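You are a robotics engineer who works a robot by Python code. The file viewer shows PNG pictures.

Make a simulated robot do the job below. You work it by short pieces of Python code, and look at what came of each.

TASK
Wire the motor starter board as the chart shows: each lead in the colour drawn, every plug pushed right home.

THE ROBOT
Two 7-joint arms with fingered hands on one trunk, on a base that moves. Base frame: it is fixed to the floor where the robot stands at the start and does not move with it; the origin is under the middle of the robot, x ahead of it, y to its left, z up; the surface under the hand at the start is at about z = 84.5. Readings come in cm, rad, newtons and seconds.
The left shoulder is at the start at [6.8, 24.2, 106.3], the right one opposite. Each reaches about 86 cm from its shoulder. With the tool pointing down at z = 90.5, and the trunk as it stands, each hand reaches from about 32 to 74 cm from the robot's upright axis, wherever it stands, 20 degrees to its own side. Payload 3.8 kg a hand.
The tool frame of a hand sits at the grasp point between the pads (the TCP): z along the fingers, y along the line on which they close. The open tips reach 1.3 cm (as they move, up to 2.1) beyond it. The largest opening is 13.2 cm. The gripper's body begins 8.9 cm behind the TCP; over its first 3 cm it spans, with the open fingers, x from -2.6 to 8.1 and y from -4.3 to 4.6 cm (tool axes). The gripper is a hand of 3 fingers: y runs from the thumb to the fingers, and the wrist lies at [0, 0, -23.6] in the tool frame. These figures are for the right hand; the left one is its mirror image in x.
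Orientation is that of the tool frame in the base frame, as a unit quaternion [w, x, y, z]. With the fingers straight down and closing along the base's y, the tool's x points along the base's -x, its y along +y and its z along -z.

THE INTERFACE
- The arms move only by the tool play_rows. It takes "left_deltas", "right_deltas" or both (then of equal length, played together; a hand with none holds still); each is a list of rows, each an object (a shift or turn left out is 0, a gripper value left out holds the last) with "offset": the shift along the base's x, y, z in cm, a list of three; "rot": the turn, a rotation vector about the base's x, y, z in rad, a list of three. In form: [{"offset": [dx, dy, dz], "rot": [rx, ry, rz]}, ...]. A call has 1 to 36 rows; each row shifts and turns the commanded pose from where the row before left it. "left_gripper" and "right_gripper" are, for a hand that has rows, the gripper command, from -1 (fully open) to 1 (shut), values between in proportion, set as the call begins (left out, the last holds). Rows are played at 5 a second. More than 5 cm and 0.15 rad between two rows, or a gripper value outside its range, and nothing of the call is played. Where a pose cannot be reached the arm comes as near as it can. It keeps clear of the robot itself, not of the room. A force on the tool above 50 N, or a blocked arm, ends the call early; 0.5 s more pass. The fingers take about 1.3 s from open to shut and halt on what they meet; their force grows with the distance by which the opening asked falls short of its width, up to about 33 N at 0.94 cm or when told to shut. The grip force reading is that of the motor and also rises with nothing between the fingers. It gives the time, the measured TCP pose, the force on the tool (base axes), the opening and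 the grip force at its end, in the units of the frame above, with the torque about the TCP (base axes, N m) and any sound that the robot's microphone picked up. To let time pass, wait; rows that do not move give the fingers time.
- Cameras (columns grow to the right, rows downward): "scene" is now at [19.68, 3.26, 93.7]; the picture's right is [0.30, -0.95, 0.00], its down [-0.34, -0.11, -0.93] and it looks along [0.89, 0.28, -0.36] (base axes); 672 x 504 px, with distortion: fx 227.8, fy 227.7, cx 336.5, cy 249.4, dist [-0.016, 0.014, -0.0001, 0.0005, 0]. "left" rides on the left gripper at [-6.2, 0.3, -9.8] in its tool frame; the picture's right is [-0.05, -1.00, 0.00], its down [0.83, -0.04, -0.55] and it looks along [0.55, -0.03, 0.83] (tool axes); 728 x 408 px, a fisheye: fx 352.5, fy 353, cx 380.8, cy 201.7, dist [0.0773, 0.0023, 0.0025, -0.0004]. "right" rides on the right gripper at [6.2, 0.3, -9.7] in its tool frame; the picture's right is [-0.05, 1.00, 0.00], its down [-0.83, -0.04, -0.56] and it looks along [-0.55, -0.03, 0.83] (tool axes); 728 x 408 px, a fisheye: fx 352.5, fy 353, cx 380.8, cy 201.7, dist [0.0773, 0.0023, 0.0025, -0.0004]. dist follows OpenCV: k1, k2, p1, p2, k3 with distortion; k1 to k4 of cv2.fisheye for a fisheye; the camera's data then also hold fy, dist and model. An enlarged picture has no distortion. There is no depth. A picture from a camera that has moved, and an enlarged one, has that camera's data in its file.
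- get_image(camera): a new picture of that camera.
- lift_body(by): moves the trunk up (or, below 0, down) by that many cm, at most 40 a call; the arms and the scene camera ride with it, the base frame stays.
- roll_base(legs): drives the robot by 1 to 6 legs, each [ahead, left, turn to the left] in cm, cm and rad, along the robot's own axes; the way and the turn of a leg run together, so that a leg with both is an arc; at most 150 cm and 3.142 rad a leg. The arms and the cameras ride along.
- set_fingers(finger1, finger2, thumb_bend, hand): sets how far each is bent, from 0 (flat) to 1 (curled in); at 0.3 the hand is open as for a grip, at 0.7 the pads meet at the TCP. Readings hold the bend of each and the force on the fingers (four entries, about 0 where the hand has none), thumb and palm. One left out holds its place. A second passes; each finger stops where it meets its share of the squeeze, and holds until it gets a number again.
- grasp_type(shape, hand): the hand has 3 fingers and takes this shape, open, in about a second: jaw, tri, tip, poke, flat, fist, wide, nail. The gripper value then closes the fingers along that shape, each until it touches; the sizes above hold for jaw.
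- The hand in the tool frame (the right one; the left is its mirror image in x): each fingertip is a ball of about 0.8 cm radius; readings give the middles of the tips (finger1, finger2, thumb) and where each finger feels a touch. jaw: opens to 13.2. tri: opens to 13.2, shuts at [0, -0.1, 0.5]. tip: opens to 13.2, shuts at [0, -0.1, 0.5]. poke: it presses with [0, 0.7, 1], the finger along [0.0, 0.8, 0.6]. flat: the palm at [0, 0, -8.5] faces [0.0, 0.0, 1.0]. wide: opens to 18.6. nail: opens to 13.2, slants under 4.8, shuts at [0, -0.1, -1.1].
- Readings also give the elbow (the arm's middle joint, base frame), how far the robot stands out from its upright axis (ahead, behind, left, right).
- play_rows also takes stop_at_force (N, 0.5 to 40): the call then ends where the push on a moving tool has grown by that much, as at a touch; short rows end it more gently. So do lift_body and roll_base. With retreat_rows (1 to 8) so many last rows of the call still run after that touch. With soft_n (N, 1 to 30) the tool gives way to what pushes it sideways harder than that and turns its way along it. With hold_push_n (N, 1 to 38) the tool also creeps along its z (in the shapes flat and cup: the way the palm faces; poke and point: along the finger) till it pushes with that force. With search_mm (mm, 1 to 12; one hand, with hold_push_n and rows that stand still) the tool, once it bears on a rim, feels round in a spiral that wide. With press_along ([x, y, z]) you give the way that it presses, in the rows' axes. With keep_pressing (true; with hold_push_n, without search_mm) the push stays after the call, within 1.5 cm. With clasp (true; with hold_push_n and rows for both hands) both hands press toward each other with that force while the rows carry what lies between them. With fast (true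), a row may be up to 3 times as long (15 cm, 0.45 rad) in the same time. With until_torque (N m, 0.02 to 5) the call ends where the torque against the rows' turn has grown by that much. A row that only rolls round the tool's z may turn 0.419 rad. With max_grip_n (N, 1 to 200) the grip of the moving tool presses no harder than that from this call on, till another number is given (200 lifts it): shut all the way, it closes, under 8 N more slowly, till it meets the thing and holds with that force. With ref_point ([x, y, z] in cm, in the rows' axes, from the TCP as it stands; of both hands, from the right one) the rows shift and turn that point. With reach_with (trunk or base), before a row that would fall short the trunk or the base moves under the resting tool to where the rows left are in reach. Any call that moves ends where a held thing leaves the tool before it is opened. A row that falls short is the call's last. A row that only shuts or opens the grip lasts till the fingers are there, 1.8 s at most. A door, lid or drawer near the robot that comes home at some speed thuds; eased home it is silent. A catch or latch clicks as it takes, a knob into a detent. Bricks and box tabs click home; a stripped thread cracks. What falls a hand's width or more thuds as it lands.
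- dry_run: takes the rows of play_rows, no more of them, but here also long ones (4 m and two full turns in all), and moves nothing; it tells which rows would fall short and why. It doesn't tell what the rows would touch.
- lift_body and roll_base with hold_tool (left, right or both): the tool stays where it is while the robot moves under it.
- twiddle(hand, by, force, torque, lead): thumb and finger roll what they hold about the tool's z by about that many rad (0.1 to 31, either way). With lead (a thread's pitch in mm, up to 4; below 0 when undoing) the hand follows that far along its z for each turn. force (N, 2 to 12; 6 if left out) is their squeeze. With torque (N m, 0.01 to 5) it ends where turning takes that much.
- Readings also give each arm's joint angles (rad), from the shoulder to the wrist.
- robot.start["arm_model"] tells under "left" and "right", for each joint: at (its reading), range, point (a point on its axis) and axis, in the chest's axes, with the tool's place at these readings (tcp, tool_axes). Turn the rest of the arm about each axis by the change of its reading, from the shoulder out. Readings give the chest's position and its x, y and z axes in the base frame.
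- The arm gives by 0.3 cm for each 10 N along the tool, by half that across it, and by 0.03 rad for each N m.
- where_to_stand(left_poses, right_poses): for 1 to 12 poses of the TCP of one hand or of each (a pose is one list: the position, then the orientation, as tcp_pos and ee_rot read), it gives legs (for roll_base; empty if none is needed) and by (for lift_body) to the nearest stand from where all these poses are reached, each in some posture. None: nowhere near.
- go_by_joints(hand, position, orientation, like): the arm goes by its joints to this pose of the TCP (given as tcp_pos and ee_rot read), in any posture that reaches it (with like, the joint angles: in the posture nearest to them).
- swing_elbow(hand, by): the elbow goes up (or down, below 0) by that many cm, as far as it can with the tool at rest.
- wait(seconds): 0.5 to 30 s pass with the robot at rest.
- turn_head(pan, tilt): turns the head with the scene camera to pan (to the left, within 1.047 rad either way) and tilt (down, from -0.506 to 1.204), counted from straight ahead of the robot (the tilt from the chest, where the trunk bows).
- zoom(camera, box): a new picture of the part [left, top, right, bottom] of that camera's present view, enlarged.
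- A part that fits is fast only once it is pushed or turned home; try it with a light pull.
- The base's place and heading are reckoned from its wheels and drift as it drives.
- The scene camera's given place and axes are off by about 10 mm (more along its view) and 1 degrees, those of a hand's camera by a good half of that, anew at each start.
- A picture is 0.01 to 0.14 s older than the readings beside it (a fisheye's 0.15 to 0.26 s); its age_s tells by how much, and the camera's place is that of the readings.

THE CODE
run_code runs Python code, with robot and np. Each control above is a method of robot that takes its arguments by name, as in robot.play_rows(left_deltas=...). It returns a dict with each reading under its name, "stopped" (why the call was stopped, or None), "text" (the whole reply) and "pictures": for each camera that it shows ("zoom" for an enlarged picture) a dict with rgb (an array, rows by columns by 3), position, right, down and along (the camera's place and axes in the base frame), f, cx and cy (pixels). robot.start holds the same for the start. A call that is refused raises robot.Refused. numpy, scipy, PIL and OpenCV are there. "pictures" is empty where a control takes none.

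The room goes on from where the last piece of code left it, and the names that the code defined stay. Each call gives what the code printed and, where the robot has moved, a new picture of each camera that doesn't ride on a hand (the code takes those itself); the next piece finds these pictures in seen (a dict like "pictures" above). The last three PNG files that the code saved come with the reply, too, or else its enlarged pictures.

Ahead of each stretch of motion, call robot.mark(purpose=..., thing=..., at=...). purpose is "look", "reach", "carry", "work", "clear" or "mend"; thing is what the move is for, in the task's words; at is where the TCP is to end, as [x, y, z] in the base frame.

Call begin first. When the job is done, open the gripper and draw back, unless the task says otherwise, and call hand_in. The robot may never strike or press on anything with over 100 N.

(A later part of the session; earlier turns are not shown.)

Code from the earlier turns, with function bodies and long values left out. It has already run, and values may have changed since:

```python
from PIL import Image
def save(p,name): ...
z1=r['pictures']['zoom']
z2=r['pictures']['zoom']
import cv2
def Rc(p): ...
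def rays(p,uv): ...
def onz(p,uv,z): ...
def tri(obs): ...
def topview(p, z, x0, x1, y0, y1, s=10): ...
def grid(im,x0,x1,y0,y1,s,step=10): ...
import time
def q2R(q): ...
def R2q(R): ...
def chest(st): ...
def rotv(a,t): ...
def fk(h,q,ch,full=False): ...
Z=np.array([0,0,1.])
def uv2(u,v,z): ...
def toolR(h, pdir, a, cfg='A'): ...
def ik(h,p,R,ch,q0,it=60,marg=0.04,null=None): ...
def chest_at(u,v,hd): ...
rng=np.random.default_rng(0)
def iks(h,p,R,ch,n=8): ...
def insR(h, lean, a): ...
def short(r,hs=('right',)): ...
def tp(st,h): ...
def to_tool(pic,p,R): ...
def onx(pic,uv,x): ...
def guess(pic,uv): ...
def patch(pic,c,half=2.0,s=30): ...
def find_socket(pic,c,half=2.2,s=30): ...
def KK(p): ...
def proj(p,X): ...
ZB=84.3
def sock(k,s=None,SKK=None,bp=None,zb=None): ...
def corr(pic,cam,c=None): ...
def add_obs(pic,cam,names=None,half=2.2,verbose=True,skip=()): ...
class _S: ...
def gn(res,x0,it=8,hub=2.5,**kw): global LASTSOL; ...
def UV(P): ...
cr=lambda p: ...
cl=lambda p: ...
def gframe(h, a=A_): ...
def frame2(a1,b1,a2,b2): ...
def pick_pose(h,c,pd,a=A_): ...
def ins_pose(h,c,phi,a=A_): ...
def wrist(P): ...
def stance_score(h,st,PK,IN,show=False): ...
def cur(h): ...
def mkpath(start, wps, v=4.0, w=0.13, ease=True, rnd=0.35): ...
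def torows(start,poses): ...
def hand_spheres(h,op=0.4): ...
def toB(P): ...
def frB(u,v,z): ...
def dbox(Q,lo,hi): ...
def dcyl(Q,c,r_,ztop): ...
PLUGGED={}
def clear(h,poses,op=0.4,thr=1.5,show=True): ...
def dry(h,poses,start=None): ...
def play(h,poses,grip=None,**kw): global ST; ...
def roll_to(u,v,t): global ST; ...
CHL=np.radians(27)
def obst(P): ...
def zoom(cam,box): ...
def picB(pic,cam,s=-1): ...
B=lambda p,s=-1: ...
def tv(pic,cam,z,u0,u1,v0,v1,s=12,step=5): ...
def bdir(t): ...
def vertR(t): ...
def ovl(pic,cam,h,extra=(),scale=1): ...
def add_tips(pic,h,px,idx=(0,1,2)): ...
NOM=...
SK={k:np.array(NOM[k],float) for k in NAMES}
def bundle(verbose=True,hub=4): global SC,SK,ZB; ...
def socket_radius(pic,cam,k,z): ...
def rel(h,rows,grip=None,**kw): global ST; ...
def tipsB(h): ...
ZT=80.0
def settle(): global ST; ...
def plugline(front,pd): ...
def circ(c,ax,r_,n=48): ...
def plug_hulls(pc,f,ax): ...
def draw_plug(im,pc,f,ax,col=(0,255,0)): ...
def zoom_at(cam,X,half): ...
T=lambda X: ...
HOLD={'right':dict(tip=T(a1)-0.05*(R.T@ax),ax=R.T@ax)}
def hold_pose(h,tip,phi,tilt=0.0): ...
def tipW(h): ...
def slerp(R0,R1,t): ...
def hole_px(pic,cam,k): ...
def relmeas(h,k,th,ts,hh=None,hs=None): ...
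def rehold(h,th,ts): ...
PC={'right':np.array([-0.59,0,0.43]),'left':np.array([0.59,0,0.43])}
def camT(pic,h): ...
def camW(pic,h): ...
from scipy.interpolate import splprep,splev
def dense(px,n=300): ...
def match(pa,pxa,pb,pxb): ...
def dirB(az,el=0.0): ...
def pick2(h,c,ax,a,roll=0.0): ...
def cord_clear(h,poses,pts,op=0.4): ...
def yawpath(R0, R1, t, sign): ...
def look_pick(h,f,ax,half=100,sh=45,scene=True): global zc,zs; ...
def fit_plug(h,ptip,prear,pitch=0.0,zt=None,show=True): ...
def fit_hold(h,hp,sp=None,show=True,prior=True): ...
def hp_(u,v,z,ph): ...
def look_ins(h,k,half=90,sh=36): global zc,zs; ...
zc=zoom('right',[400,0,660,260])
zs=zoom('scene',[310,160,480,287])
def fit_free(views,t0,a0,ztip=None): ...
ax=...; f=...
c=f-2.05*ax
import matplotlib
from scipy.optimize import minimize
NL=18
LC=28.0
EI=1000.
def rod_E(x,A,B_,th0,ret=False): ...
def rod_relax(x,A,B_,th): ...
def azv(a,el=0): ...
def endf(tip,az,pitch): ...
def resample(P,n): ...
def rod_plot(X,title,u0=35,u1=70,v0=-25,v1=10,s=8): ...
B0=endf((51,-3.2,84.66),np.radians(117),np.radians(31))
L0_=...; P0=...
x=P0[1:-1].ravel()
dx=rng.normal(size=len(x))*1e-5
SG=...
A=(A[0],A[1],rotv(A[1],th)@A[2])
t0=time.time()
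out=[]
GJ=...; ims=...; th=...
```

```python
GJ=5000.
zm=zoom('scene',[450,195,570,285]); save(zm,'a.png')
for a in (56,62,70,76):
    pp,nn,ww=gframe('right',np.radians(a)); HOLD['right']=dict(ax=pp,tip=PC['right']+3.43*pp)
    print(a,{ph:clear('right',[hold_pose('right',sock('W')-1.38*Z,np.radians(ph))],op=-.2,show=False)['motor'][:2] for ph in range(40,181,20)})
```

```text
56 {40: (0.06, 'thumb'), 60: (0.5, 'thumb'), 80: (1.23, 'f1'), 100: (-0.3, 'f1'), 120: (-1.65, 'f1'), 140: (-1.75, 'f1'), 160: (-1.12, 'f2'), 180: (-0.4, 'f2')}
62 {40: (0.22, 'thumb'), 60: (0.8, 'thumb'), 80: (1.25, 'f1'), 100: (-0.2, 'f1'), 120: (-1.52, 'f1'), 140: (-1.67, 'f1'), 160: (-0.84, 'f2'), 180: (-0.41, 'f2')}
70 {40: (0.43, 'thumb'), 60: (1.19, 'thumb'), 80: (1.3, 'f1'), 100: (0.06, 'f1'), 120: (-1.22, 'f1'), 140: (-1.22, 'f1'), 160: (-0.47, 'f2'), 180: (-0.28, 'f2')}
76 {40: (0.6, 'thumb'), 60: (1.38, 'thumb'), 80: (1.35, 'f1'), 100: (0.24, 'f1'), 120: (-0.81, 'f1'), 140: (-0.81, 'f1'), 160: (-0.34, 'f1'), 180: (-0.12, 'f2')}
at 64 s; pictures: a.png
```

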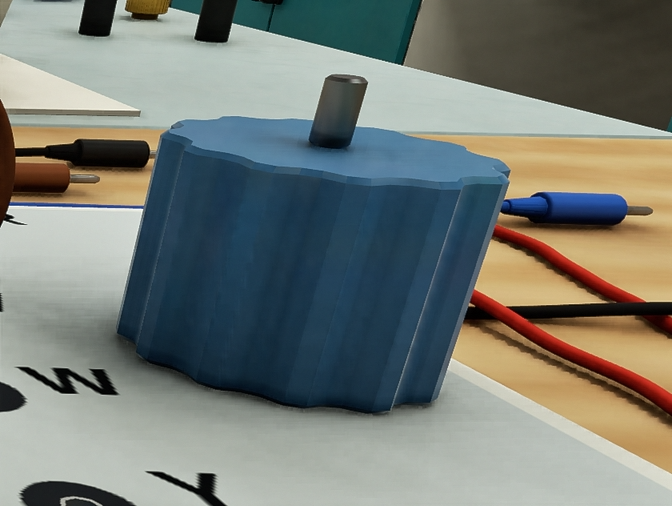

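```python
pm=picB(zm,'scene'); X,e=tri([(pm,(347,78)),(B(z1,0),(575,490)),(B(z2,0),(415,150))]); print('shaft top',X,e)
d=rays(pm,[(330,143)])[0]; t=(X[0]-pm['position'][0])/d[0]; print('top centre',pm['position']+t*d)
P=onz(pm,[(118,334),(150,362),(250,400),(380,412),(438,402)],ZB); print(np.hypot(P[:,0]-X[0],P[:,1]-X[1]))
```

```text
shaft top [ 50.91 -17.46  89.69] [0.07, 0.02, 0.05]
top centre [ 50.91 -17.56  88.56]
[2.36 2.25 2.38 2.34 2.55]
at 64 s; pictures: none, as the robot has not moved
```

```python
def obst(P):
    Q=toB(P); D={'table':dbox(Q,[26.4,-65,ZT-4],[90,75,ZT]),'board':dbox(Q,[32.9,-21,70],[61.1,33,ZB]),'contactor':dbox(Q,[44,4.2,70],[54.5,8.8,ZB+2.2]),
     'motor':np.minimum(dcyl(Q,(51,-17.5),2.4,ZB+4.05),dcyl(Q,(51,-17.5),.3,ZB+5.25)),'start':dcyl(Q,(36,-9.5),1.7,ZB+.8),'stop':dcyl(Q,(36,11.5),1.7,ZB+.8)}
    du=Q[:,0]-68.4; dz=Q[:,2]-ZT; D['chart']=dbox(np.c_[du*np.cos(CHL)-dz*np.sin(CHL),Q[:,1],du*np.sin(CHL)+dz*np.cos(CHL)],[0,17,0],[.6,59.2,29])
    for k in PLUGGED: D['plug'+k]=np.minimum(dcyl(Q,SK[k],.55,ZB+2.8),dcyl(Q,SK[k],.35,ZB+4.3))
    return D
aG=np.radians(62); Pk=pick2('right',c,ax,aG,0.26); p,R=cur('right'); wv=Pk[1]@gframe('right',aG)[2]
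poses=mkpath((p,R),[(p+2.0*Z+1.0*bdir(np.pi/2),slerp(R,Pk[1],.3)),(Pk[0]+2.0*wv+0.3*Z,Pk[1])],v=3)
clear('right',poses+[Pk],thr=3); print(len(poses),dry('right',poses+[Pk])[:100])
robot.mark(purpose='mend',thing='brown lead, second plug',at=[float(x) for x in Pk[0]])
r=play('right',poses,grip=0.76); settle(); look_pick('right',f,ax,sh=55)
```

```text
clear {'board': (0.9, 'f2', 12), 'plug2': (2.87, 'f2', 11)}
12 every row is in reach
right fingertips at the last pose, as now bent (base frame): [[51.3, 10.5, 87.
stopped: None t 66.6 err [0.07 0.06 0.03] 0.003 F [-0.7, -1.2, 1.3] w 1.52 q [ 2.21  1.44 -1.8   2.    2.33 -1.    0.26] elbow [ 50.04 -41.33 117.55]
hand px tip,rear,tail [430.62 224.78 351.4  499.41 324.04 594.29]
at 67 s; pictures: scene, a.png, b.png
```

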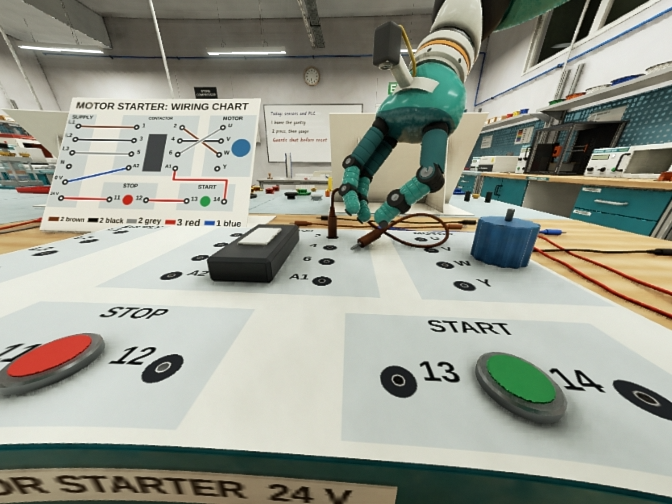

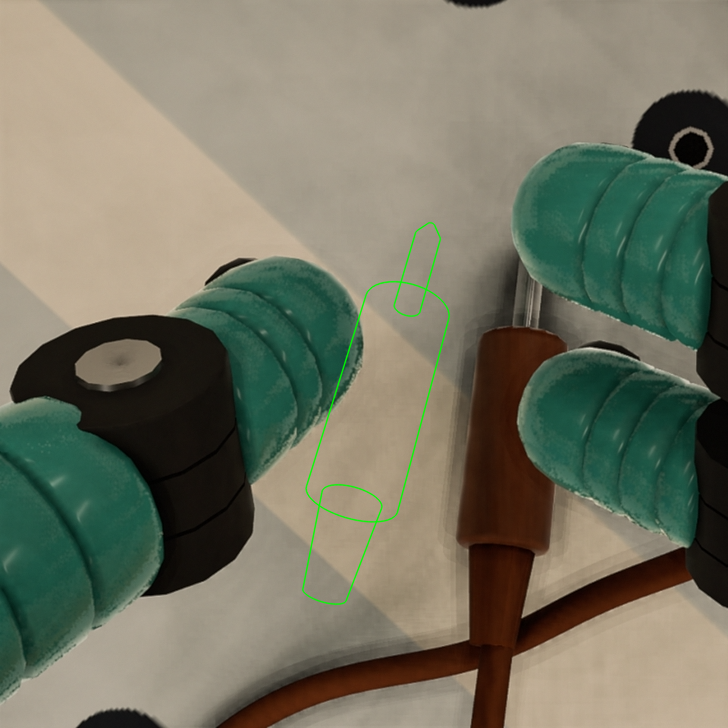

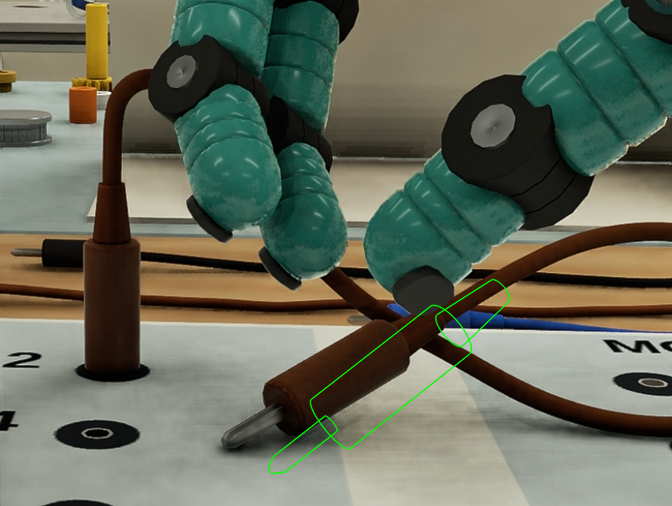

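```python
f,ax=fit_free([(camW(zc,'right'),{'front':(521,340),'rear':(502,540),'tail':(492,645)},.04),(corr(zs,'scene'),{'tip':(222,442),'front':(284,409),'rear':(395,342),'tail':(437,320)},.06)],f+1.4*ax,ax,ZB+.07)
c=f-1.95*ax; Pk=pick2('right',c,ax,aG,0.2); wv=Pk[1]@gframe('right',aG)[2]; p,R=cur('right'); print(Pk[0]-p)
poses=mkpath((p,R),[(Pk[0]+1.5*wv,Pk[1]),(Pk[0]-0.05*wv,Pk[1])],v=0.9,w=.08); clear('right',poses,thr=3)
r=play('right',poses); settle(); look_pick('right',f,ax,sh=55)
```

```text
tip [52.11 -2.41 84.69] az 125.3 pitch 18.4 res [-0.   0.7 -1.5 -0.1  1.8 -0.2 -0.3  0.8  0.9 -0.4  0.4 -0.5  0.8  0.5 -0.9  1.1]
[ 1.67 -0.04 -2.64]
clear {'board': (0.27, 'f2', 6), 'plug2': (1.91, 'f1', 4)}
stopped: None t 69.2 err [-0.17 -0.05  0.15] 0.008 F [-1.5, -0.3, 6.3] w 1.48 q [ 1.97  1.42 -1.71  1.83  2.55 -1.04 -0.25] elbow [ 51.1  -42.33 113.49]
hand px tip,rear,tail [413.47 200.59 334.94 506.74 307.02 615.59]
at 70 s; pictures: scene, a.png, b.png
```

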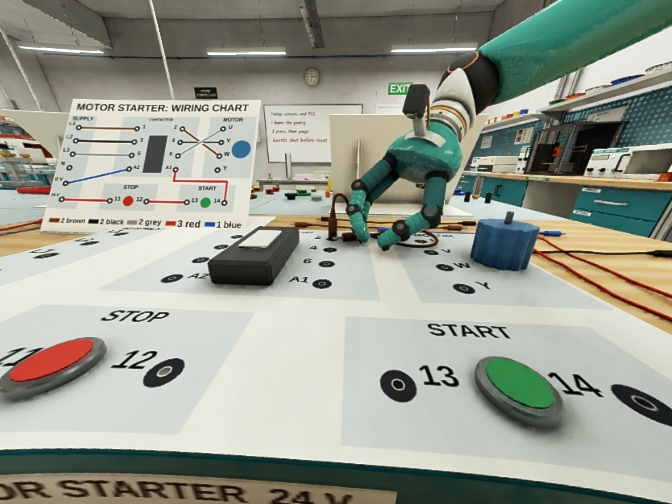

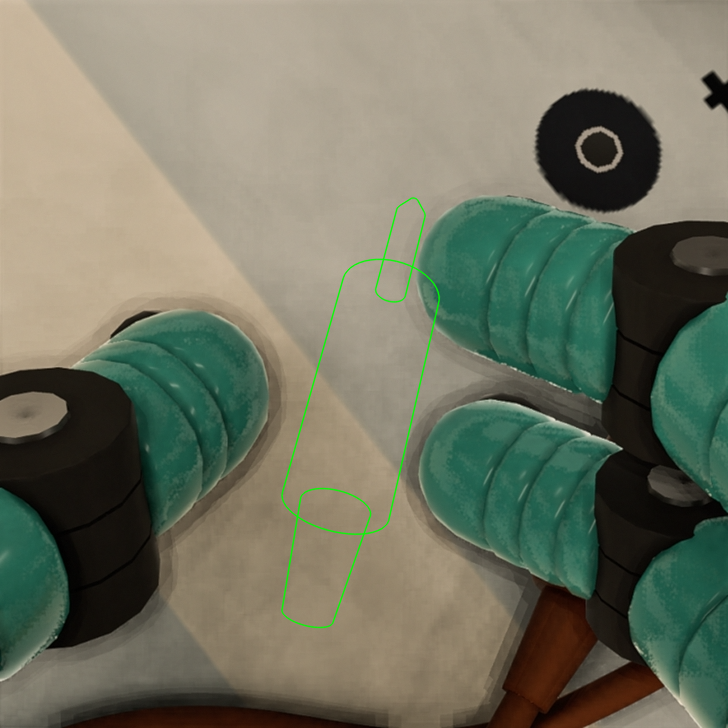

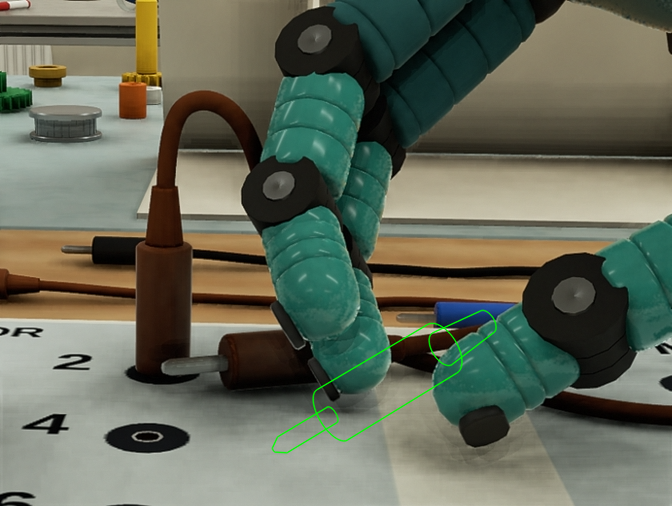

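```python
r=rel('right',[0.8*Z,1.5*Z,1.2*Z]); ST=dict(robot.wait(seconds=1.5))
zc=zoom('right',[260,60,600,400]); save(zc,'a.png'); zs=zoom('scene',[310,160,480,287]); save(zs,'b.png')
Image.fromarray(tv(zc,'right',ZB+.55,46,62,-17,4,40,2)).save('c.png')
```

```text
stopped: None t 70.6 posB [53.52 -4.89 89.97] F [-0.7, 0.2, -0.4] w 1.55 ff 0.1 fF [0.0, 0.0, 0.1, 0.0, 0.0, 0.0]
at 72 s; pictures: scene, a.png, b.png, c.png
```

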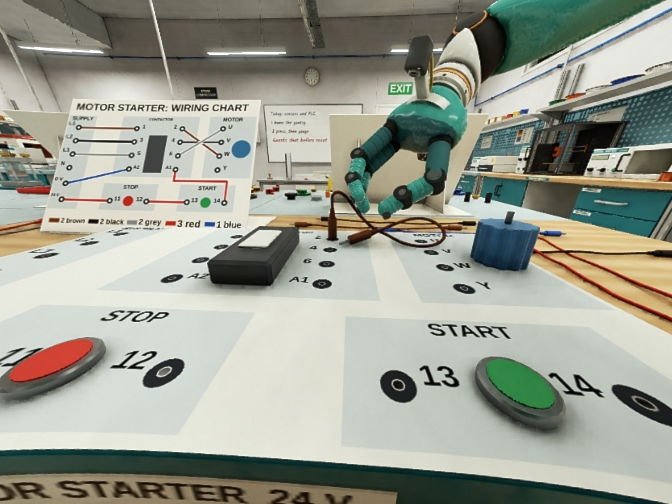

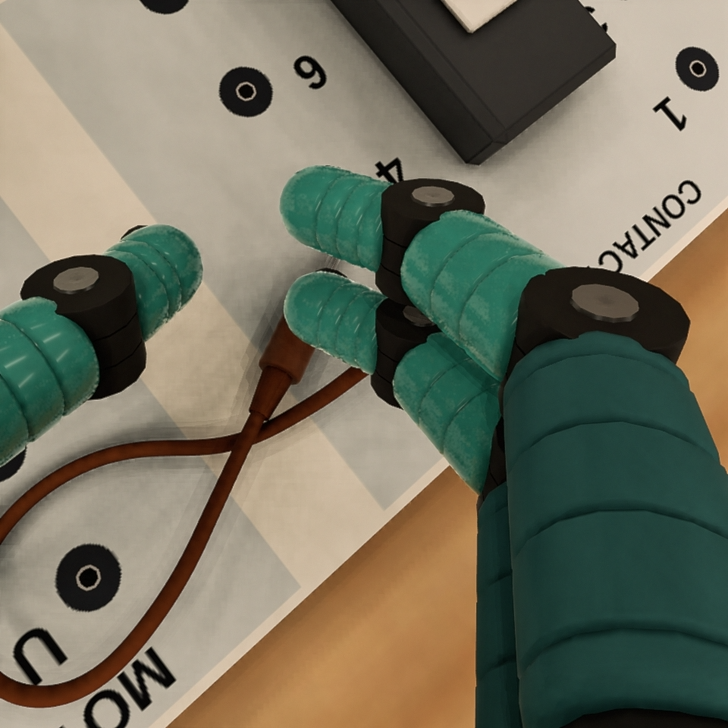

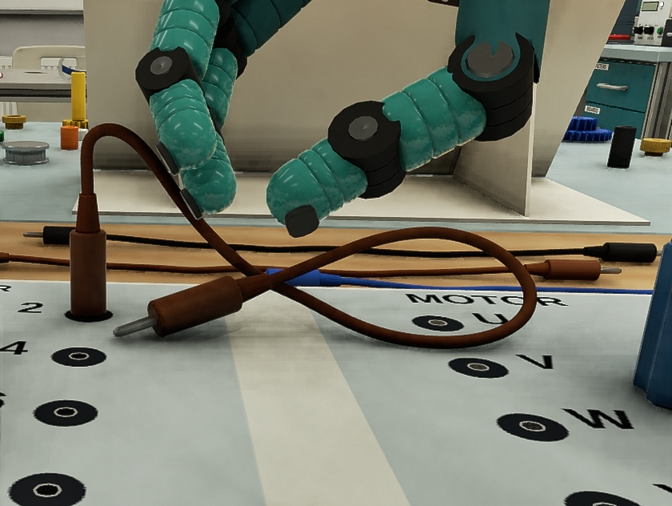

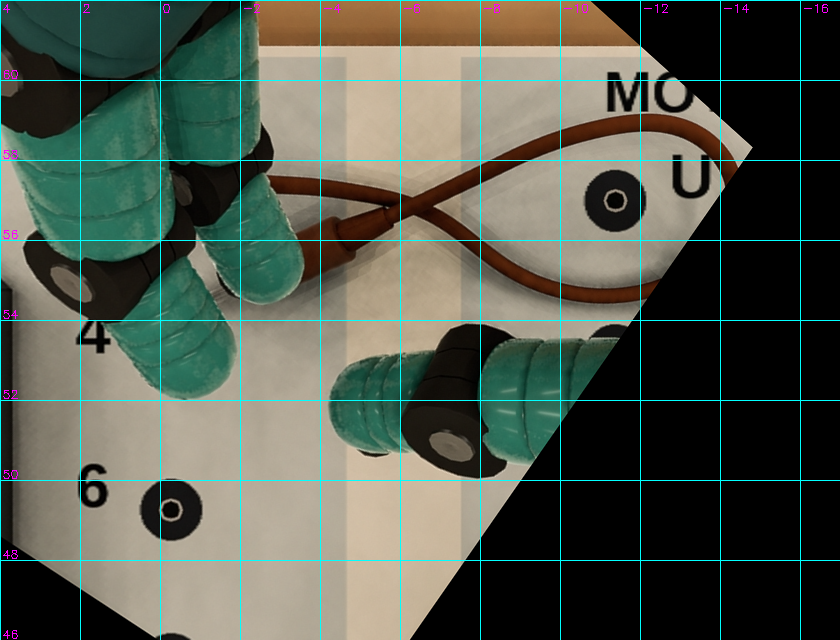

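```python
f,ax=fit_free([(camW(zc,'right'),{'rear':(279,371),'tail':(260,414)},.05),(corr(zs,'scene'),{'tip':(114,333),'front':(158,317),'rear':(232,294),'tail':(270,279)},.05)],f+1.4*ax,ax,ZB+.17)
def onu(pic,px,u):
    d=rays(pic,px); t=(u-pic['position'][0])/d[:,0]; return pic['position']+d*t[:,None]
BR=onu(picB(zs,'scene'),[(88,195),(88,150),(110,128),(145,150),(180,200),(220,248),(262,278),(320,312),(400,338)],np.array([57,57,57,57.05,57.1,57.1,56.8,56,54.8])); print(BR)
BRW=np.array([frB(*x) for x in BR]); D=np.array(splev(np.linspace(0,1,80),splprep(BRW.T,s=0)[0])).T
C,r_,nm=hand_spheres('right',0.15)
for s in (1.6,2.0):
  for a in (40,48,56,62):
    o={}
    for roll in (-0.3,-0.15,0,0.15):
        p_,R_=pick2('right',f-s*ax,ax,np.radians(a),roll); Q=p_+C@R_.T
        d=np.linalg.norm(Q[:,None]-D[None],axis=2).min(1)-r_; cl_=clear('right',[(p_,R_)],op=.15,show=False)
        o[roll]=(round(float(d.min()),1),nm[d.argmin()],cl_['plug2'][0],cl_['board'][0])
    print(s,a,o)
```

```text
tip [54.15 -0.99 84.84] az 113.1 pitch 13.3 res [ 0.  -0.1  0.7 -0.4  0.2 -0.   0.5 -1.8  1.5  1.9 -1.6 -1.   0.5  1.7]
[[57.    0.01 88.51]
 [57.    0.01 89.92]
 [57.   -0.67 90.61]
 [57.05 -1.77 89.95]
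 [57.1  -2.92 88.39]
 [57.1  -4.28 86.85]
 [56.8  -5.66 85.96]
 [56.   -7.46 85.1 ]
 [54.8  -9.72 84.71]]
1.6 40 {-0.3: (-1.0, 'f2', 1.35, -0.24), -0.15: (-0.7, 'f2', 0.86, -0.01), 0: (-0.6, 'f1', 0.43, 0.22), 0.15: (-0.6, 'f1', 0.1, 0.09)}
1.6 48 {-0.3: (-0.9, 'f2', 1.54, -0.27), -0.15: (-0.7, 'f2', 1.11, -0.05), 0: (-0.5, 'f1', 0.72, 0.18), 0.15: (-0.6, 'f1', 0.45, 0.11)}
1.6 56 {-0.3: (-0.7, 'f2', 1.56, -0.3), -0.15: (-0.5, 'f2', 1.42, -0.08), 0: (-0.4, 'f1', 1.08, 0.15), 0.15: (-0.7, 'f1', 0.85, 0.13)}
1.6 62 {-0.3: (-0.6, 'f2', 1.58, -0.33), -0.15: (-0.4, 'f2', 1.58, -0.11), 0: (-0.5, 'f1', 1.37, 0.12), 0.15: (-1.0, 'f1', 1.15, 0.15)}
2.0 40 {-0.3: (-0.7, 'f2', 1.52, -0.14), -0.15: (-0.6, 'f2', 1.06, 0.08), 0: (-0.6, 'f1', 0.68, 0.31), 0.15: (-0.7, 'f1', 0.41, 0.18)}
2.0 48 {-0.3: (-0.6, 'f2', 1.79, -0.18), -0.15: (-0.5, 'f2', 1.36, 0.04), 0: (-0.3, 'f1', 1.01, 0.27), 0.15: (-0.6, 'f1', 0.78, 0.2)}
2.0 56 {-0.3: (-0.7, 'f2', 1.9, -0.21), -0.15: (-0.5, 'f2', 1.71, 0.01), 0: (-0.5, 'f1', 1.4, 0.24), 0.15: (-1.0, 'f1', 1.21, 0.23)}
2.0 62 {-0.3: (-0.7, 'f2', 1.92, -0.23), -0.15: (-0.5, 'f2', 1.92, -0.01), 0: (-0.4, 'f1', 1.69, 0.21), 0.15: (-0.8, 'f1', 1.46, 0.24)}
at 72 s; pictures: none, as the robot has not moved
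```

```python
aG=np.radians(52); c=f-2.0*ax; Pk=pick2('right',c,ax,aG,-0.03); nW=Pk[1]@gframe('right',aG)[1]; p,R=cur('right'); print(Pk[0]-p,nW)
poses=mkpath((p,R),[(Pk[0]-1.3*nW+2.8*Z,Pk[1]),(Pk[0]-1.15*nW+1.5*Z,Pk[1]),(Pk[0]-0.35*nW+0.9*Z,Pk[1])],v=0.9,w=.08); clear('right',poses,thr=2)
r=play('right',poses); settle(); look_pick('right',f,ax,sh=55)
```

```text
[ 1.24  1.29 -3.67] [0.76 0.65 0.03]
clear {'board': (1.02, 'thumb', 7), 'plug2': (1.57, 'f1', 7)}
stopped: None t 74.1 err [ 0.17 -0.11  0.12] 0.005 F [-0.5, 0.5, 1.4] w 1.54 q [ 2.11  1.53 -1.79  2.04  2.32 -0.78 -0.04] elbow [ 48.79 -44.41 115.81]
hand px tip,rear,tail [439.34 202.13 339.31 510.98 306.3  612.88]
at 75 s; pictures: scene, a.png, b.png
```

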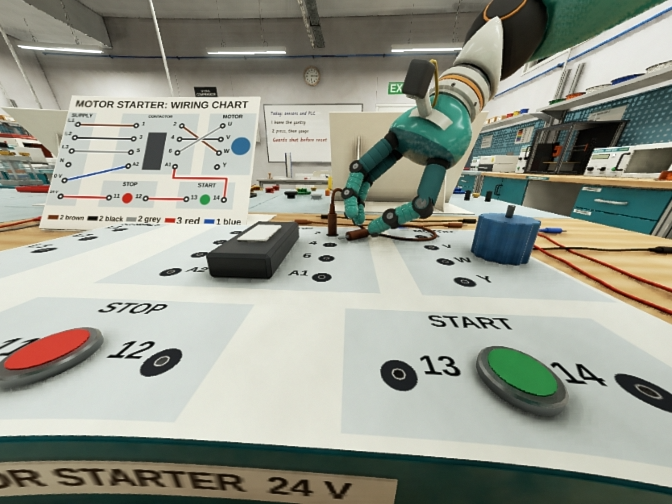

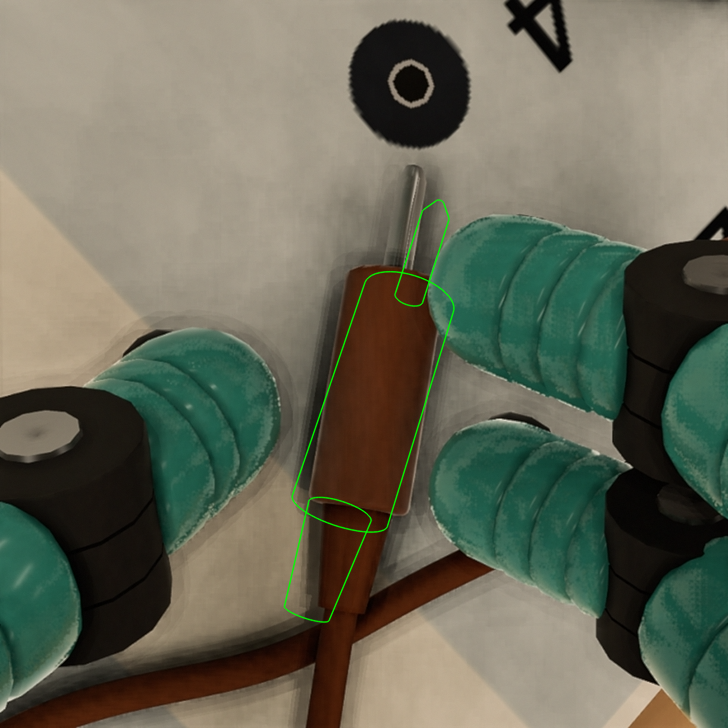

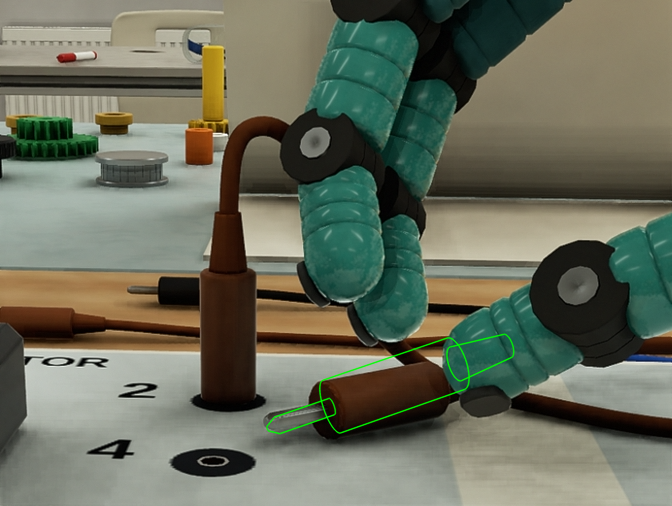

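```python
f,ax=fit_free([(camW(zc,'right'),{'tip':(415,166),'front':(393,277),'rear':(361,507),'tail':(343,608)},.04),(corr(zs,'scene'),{'tip':(264,417),'front':(328,409)},.06)],f+1.4*ax,ax)
aG=np.radians(50); c=f-2.0*ax; print('pinch point height',c[2]-ZB); c[2]=ZB+0.97
def flat(ax): a=ax*[1,1,0]; return a/np.linalg.norm(a)
Pk=pick2('right',c,flat(ax),np.radians(47),0.05); p,R=cur('right'); print(Pk[0]-p)
poses=[(Pk[0]+0.8*Z+0.4*(p-Pk[0])*[1,1,0],slerp(R,Pk[1],.5)),(Pk[0]+0.5*Z,Pk[1])]+[(Pk[0]+z*Z,Pk[1]) for z in (0.2,0,-0.2,-0.4,-0.6)]
r=play('right',poses,grip=0.82,stop_at_force=4.0); print(tipsB('right'),r.get('right_touch'),r['right_finger forces'])
look_pick('right',f,ax,sh=55)
```

```text
tip [53.57 -1.04 85.2 ] az 126.6 pitch -2.1 res [ 0.   0.3 -1.4  1.3 -0.3 -0.5  0.6 -0.1  0.7  1.6  0.8 -0.3  0.5]
pinch point height 0.543879853546315
[ 0.32  0.56 -1.08]
stopped: stopped in row 6 (right hand): the force on the tool changed by as much as was asked; the commanded pose now lies on the row's line, as far along as the tool got t 76.3 err [-0.14 -0.08  0.73] 0.005 F [1.0, -0.9, 3.4] w 1.16 q [ 1.94  1.41 -1.67  1.77  2.59 -1.04 -0.44] elbow [ 51.48 -41.74 112.48]
[[54.82 -2.06 87.18]
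 [56.64 -2.57 85.6 ]
 [54.24 -4.87 85.51]] [None, None, [-0.45, -1.69, 1.46]] [0.1, 0.0, 0.1, 0.0, 1.0, 0.0]
hand px tip,rear,tail [443.3  197.91 324.18 535.73 286.32 643.1 ]
at 76 s; pictures: scene, a.png, b.png
```

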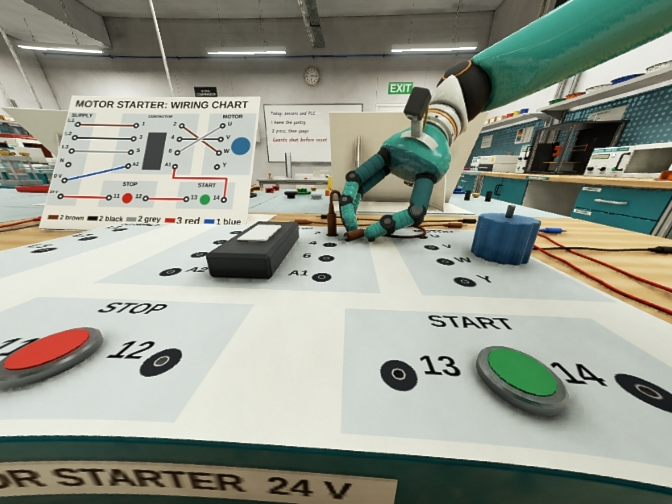

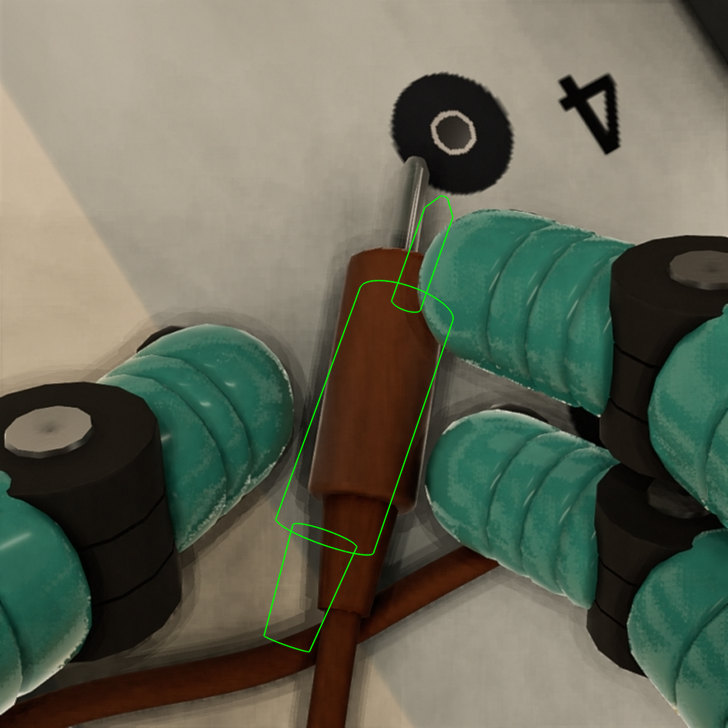

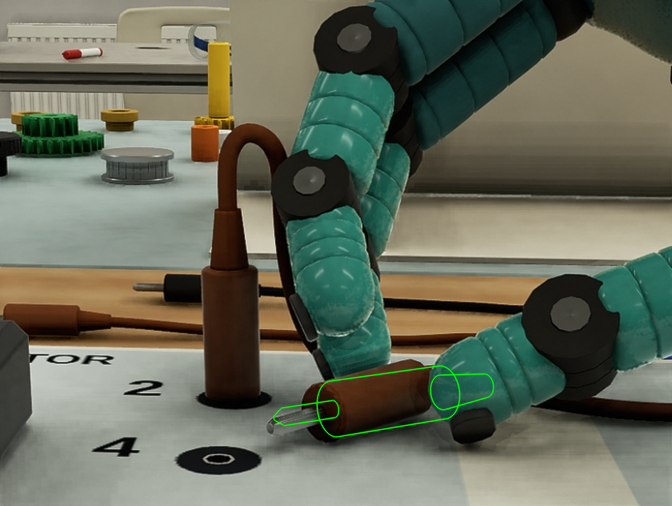

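```python
r=rel('right',[-0.3*Z,np.zeros(3),np.zeros(3)])
print(tipsB('right'),r.get('right_touch'))
r=rel('right',[-0.1*Z]+[np.zeros(3)]*5,grip=1.0,max_grip_n=7.5); short(r); print(tipsB('right'),r.get('right_touch'))
settle(); short(ST); print(tipsB('right'),ST.get('right_touch'))
zc=zoom('right',[270,60,490,280]); save(zc,'a.png'); zs=zoom_at('scene',cur('right')[0],45); save(zs,'b.png')
```

```text
stopped: None t 77.5 posB [55.24 -3.87 86.27] F [-1.1, -2.9, 7.7] w 1.16 ff 0.0 fF [0.0, 0.1, 0.0, 0.0, 6.1, 0.0]
[[54.8  -2.15 87.11]
 [56.59 -2.75 85.57]
 [54.27 -4.84 85.47]] [None, None, [-0.57, -1.54, 1.42]]
stopped: None t 79.0 posB [55.39 -3.9  86.19] F [0.3, -1.7, 6.7] w 0.0 ff 7.3 fF [0.0, 9.1, 0.0, 0.0, 5.7, 0.0]
stopped: None clock 79.0
right pos [54.89, 12.3, 86.19] rot [-0.349, 0.063, 0.914, 0.198] F [0.3, -1.7, 6.7] w 0.0 ff 7.3
  tips [[1.22, 0.07, 0.38], [-1.24, 1.28, 0.53], [-0.01, -0.76, 0.49]] bend [0.73, 0.68, 0.7] fF [0.0, 9.1, 0.0, 0.0, 5.7, 0.0] q [1.936, 1.401, -1.665, 1.763, 2.594, -1.037, -0.45] elbow [61.62, -24.32, 112.1]
[[54.36 -3.38 86.76]
 [56.69 -2.82 85.42]
 [54.78 -4.23 85.61]] [None, [-1.29, 0.76, 0.98], [-0.2, -0.25, 0.63]]
stopped: None clock 79.6
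right pos [54.88, 12.3, 86.19] rot [-0.349, 0.063, 0.914, 0.198] F [-1.2, -1.8, 6.7] w 0.0 ff 7.5
  tips [[1.22, 0.07, 0.38], [-1.24, 1.28, 0.53], [-0.01, -0.76, 0.49]] bend [0.73, 0.68, 0.71] fF [0.0, 9.6, 0.0, 0.1, 6.0, 0.1] q [1.936, 1.401, -1.665, 1.763, 2.594, -1.035, -0.45] elbow [61.47, -24.34, 112.44]
[[54.35 -3.38 86.76]
 [56.68 -2.82 85.42]
 [54.77 -4.22 85.61]] [None, [-1.39, 0.76, 0.98], [-0.15, -0.38, 0.6]]
at 80 s; pictures: scene, a.png, b.png
```

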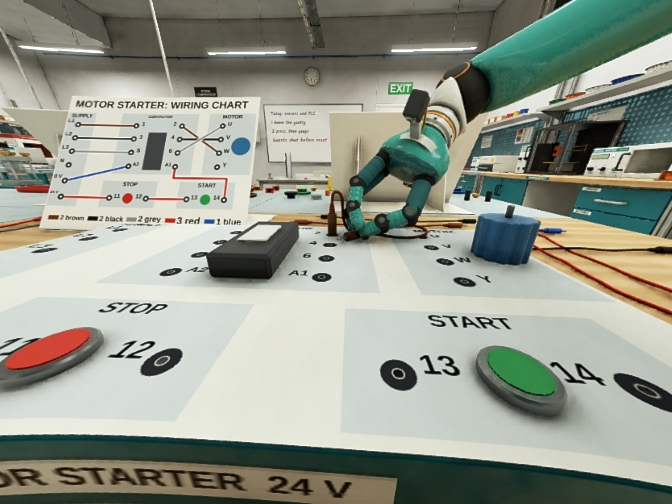

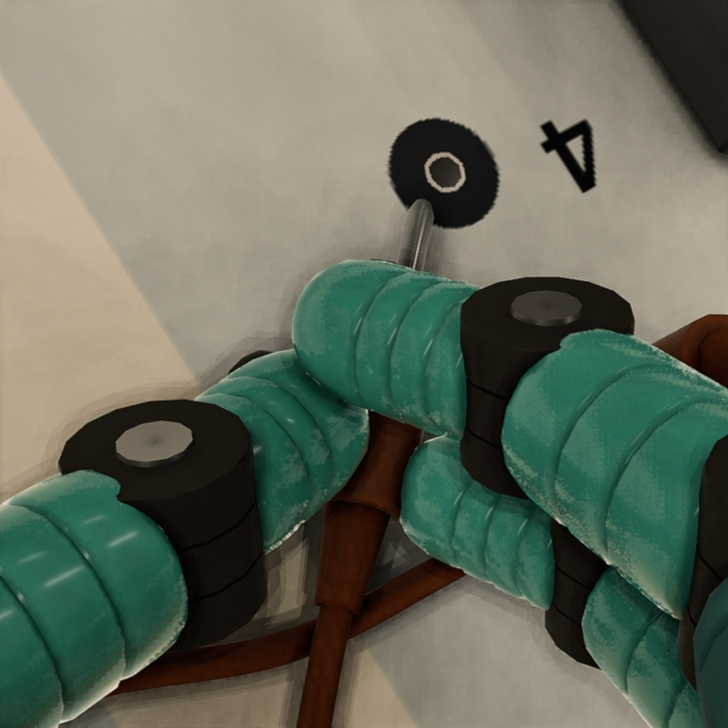

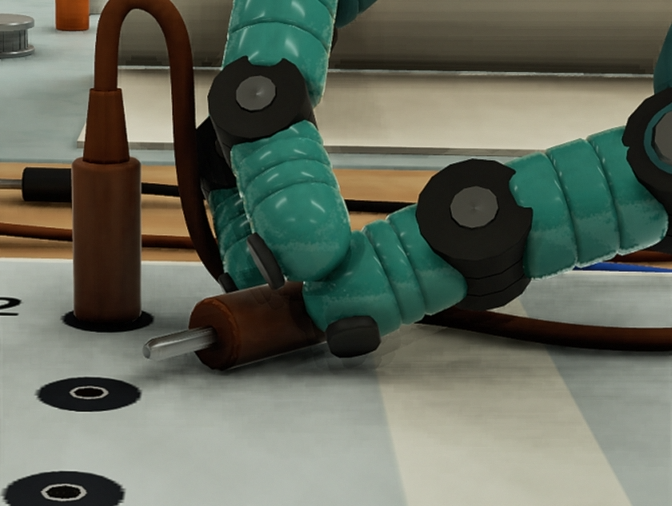

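```python
robot.mark(purpose='carry',thing='brown lead, second plug',at=[float(x) for x in sock('W')+3*Z])
r=rel('right',[0.8*Z,1.3*Z-0.3*bdir(0),1.5*Z-0.8*bdir(0),1.3*Z-1.0*bdir(0),0.7*Z-0.7*bdir(0)]); settle(); short(ST); print(ST.get('right_touch'))
def snap_hold(h,sh=45):
    global zc,zs
    zc=zoom(h,[270,60,490,280]); save(zc,'a.png'); zs=zoom_at('scene',cur(h)[0]-0.5*Z,sh); save(zs,'b.png')
snap_hold('right')
```

```text
stopped: None t 81.6 posB [52.65 -3.7  91.5 ] F [-0.2, 0.2, 0.2] w 0.0 ff 3.7 fF [0.0, 2.2, 0.1, 0.1, 3.0, 0.0]
stopped: None clock 82.1
right pos [52.24, 11.69, 91.47] rot [-0.348, 0.065, 0.914, 0.196] F [0.0, 0.8, -0.7] w 0.0 ff 3.2
  tips [[1.19, 0.22, 0.52], [-1.25, 1.08, 0.56], [-0.01, -0.95, 0.41]] bend [0.72, 0.68, 0.7] fF [0.0, 2.2, 0.1, 0.0, 2.8, 0.1] q [2.018, 1.484, -1.614, 1.897, 2.58, -1.056, -0.302] elbow [60.45, -26.28, 114.28]
[None, [-1.13, 0.59, 0.72], [-0.25, -0.51, 0.69]]
at 82 s; pictures: scene, a.png, b.png
```

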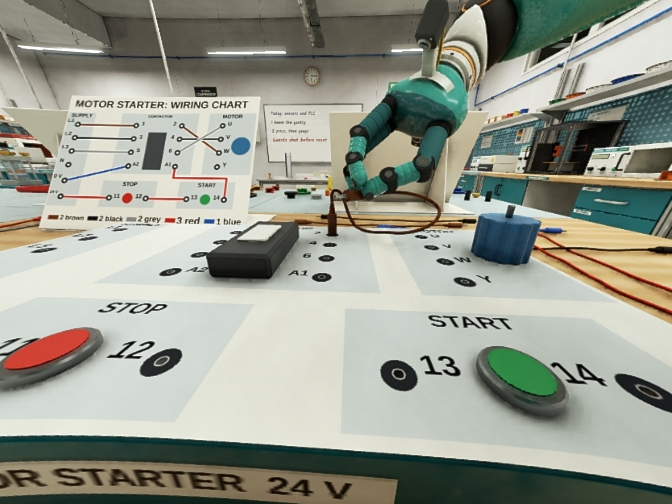

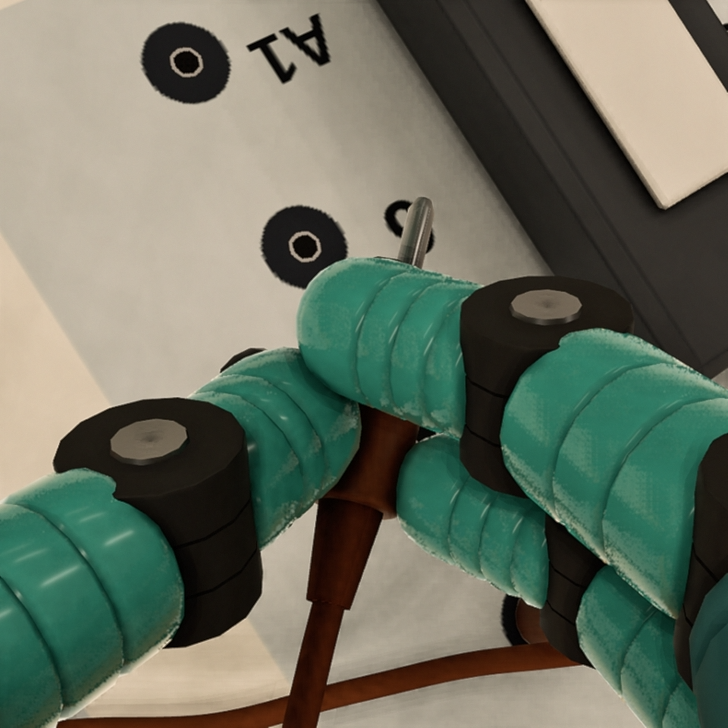

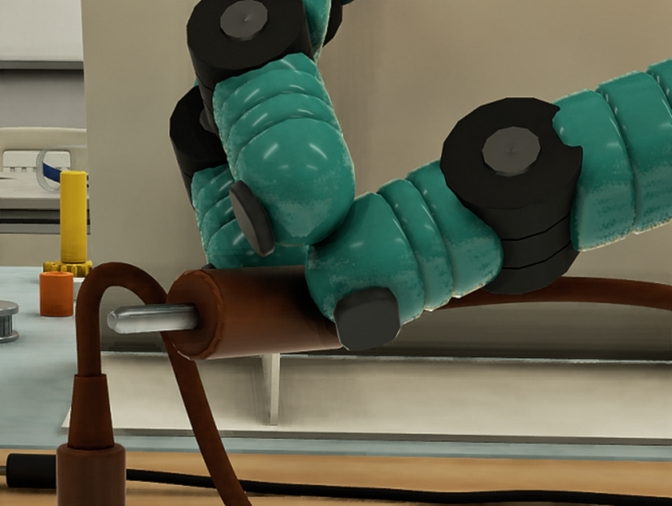

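```python
fit_hold('right',{'tip':(423,199),'rear':(356,499),'tail':(330,602)},{'tip':(109,319),'front':(195,315)})
def offs(h):
    T=np.array(ST[h+'_fingertips']); s=1 if h=='right' else -1; T[:,0]=[1.2*s,-1.2*s,0]; H=HOLD[h]; o=[]
    for t in T[1:]:
        d=H['tip']-t; d=d-H['ax']*(d@H['ax']); o.append(d)
    ang=np.degrees(np.arccos(-o[0]@o[1]/np.linalg.norm(o[0])/np.linalg.norm(o[1])))/2; print('tip-axis distances',[round(float(np.linalg.norm(x)),2) for x in o],'wedge angle',round(ang,1))
offs('right')
ph=np.radians(85); Pi=hold_pose('right',sock('W')+1.5*Z,ph); p,R=cur('right')
poses=mkpath((p,R),[hp_(48,-6,90,np.radians(-10)),hp_(48,-10,89.5,np.radians(60)),Pi],v=3)
clear('right',poses+[hold_pose('right',sock('W')-1.38*Z,ph)],op=-.2,thr=3); print(len(poses),dry('right',poses)[:400])
```

```text
tip [1.4  0.88 3.53] ax [0.6  0.23 0.76] a 49.6 pinch from front 2.39 res [ 0.   0.2 -0.3 -0.9  1.   0.4 -0.7  0.3  0.9 -0.5 -0.6 -0.4 -1.2  0.7  0.7 -0.3 -0.4]
tip-axis distances [1.14, 1.31] wedge angle 15.0
clear {'board': (0.28, 'f1', 27), 'motor': (0.93, 'thumb', 27)}
27 right hand would fall short: row 12, 13, 14, 15, 16, 17, 18, 19, 20, 21, 22, 23, 24, 25, 26, 27 (row 12: joint 4 at its end (1 is at the shoulder); short by 0.4 cm and 0.105 rad; another posture of the arm reaches the last pose; with reach_with the robot looks for a place from which the rows are in reach)
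right fingertips at the last pose, as now bent (base frame): [[51.9, 1.5, 88.6], [49.9, 2.6,
at 82 s; pictures: scene, a.png, b.png
```

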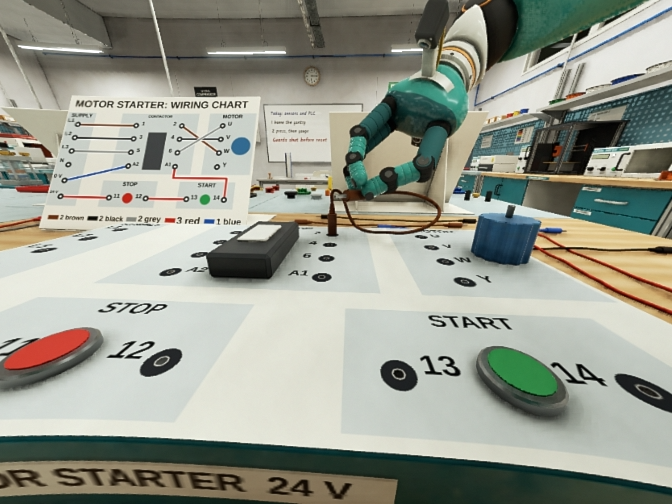

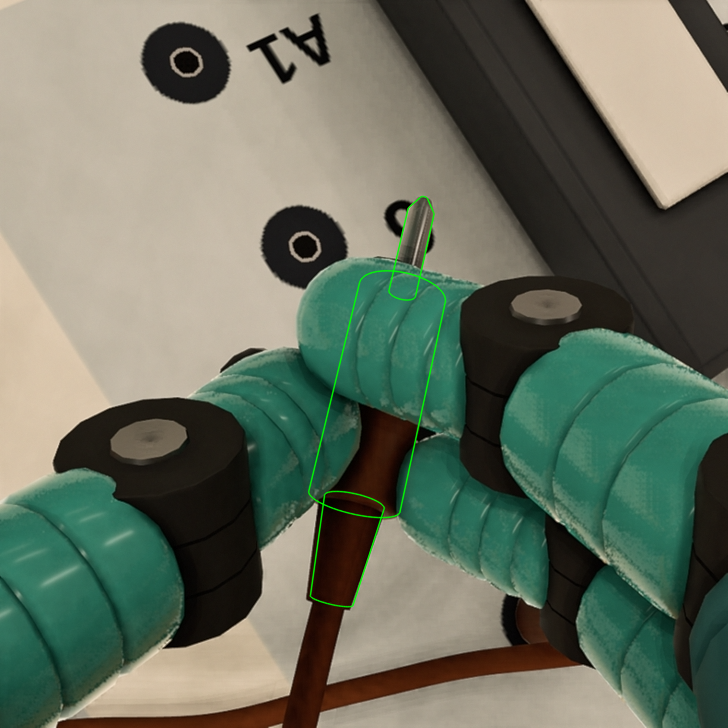

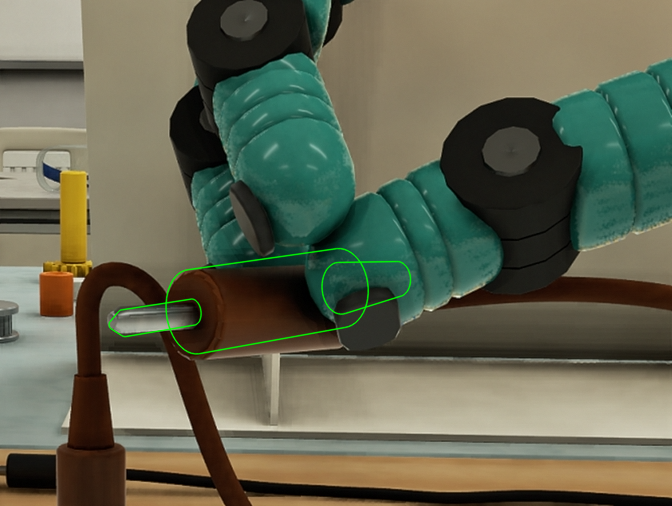

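```python
def orient(h,az,pitch):
    # tool rotation that gives the held plug this azimuth (of the camera side) and nose-down pitch
    H=HOLD[h]; return frame2(H['ax'],-np.array([0,0,1.]),dirB(az,-pitch),dirB(az,np.pi/2-pitch))
def pose_pinch(h,u,v,z,az,pitch): R=orient(h,np.radians(az),np.radians(pitch)); return frB(u,v,z)-R@PC[h],R
poses=mkpath((p,R),[pose_pinch('right',50,-5,93,160,45),pose_pinch('right',48.5,-9,93.5,240,62),(Pi[0]+1.0*Z,slerp(pose_pinch('right',48.5,-9,93.5,240,62)[1],Pi[1],.9)),Pi],v=3,w=.12)
clear('right',poses,op=-.2,thr=3); print(len(poses),dry('right',poses+[hold_pose('right',sock('W')-1.38*Z,ph)])[:400])
```

```text
clear {'motor': (1.35, 'f1', 25)}
26 every row is in reach
right fingertips at the last pose, as now bent (base frame): [[51.9, 1.5, 85.7], [49.9, 2.6, 86.9], [52.3, 2.7, 86.8]]
at 82 s; pictures: scene
```

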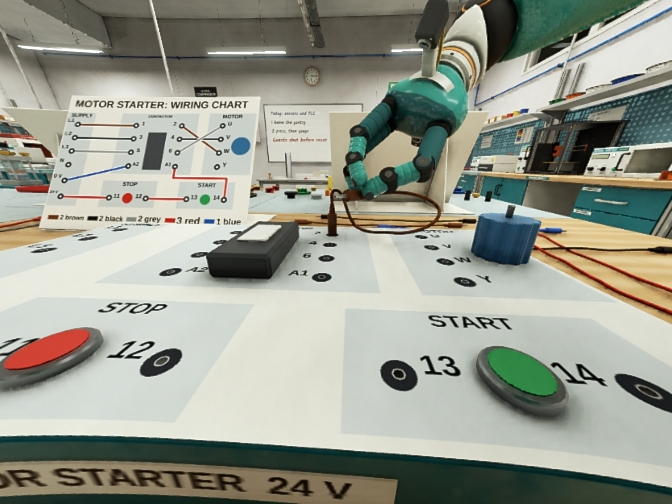

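```python
r=play('right',poses,max_grip_n=14); settle(); short(ST); look_ins('right','W',90,45)
```

```text
stopped: None t 89.3 err [ 0.05 -0.16  0.07] 0.005 F [0.4, 0.2, 0.4] w 0.0 q [ 0.32  1.38  0.36  2.46  1.72 -1.17 -2.17] elbow [ 36.69 -55.03  99.5 ]
stopped: None clock 89.8
right pos [51.61, 2.05, 89.83] rot [-0.263, 0.826, -0.446, -0.222] F [0.1, 0.3, 0.1] w 0.0 ff 13.9
  tips [[1.26, 0.19, 0.39], [-1.17, 0.47, 0.36], [-0.01, -0.47, 0.21]] bend [0.73, 0.72, 0.71] fF [0.0, 0.0, 0.0, 0.0, 0.0, 0.0] q [0.318, 1.375, 0.356, 2.454, 1.724, -1.173, -2.173] elbow [51.52, -41.47, 99.5]
tip px [356.4  341.16] tail px [244.71 827.2 ] socket px [382.94 230.42]
tip px [325.84 314.99] tail px [ 410.36 -119.69] socket px [289.67 427.91]
at 90 s; pictures: scene, a.png, b.png
```

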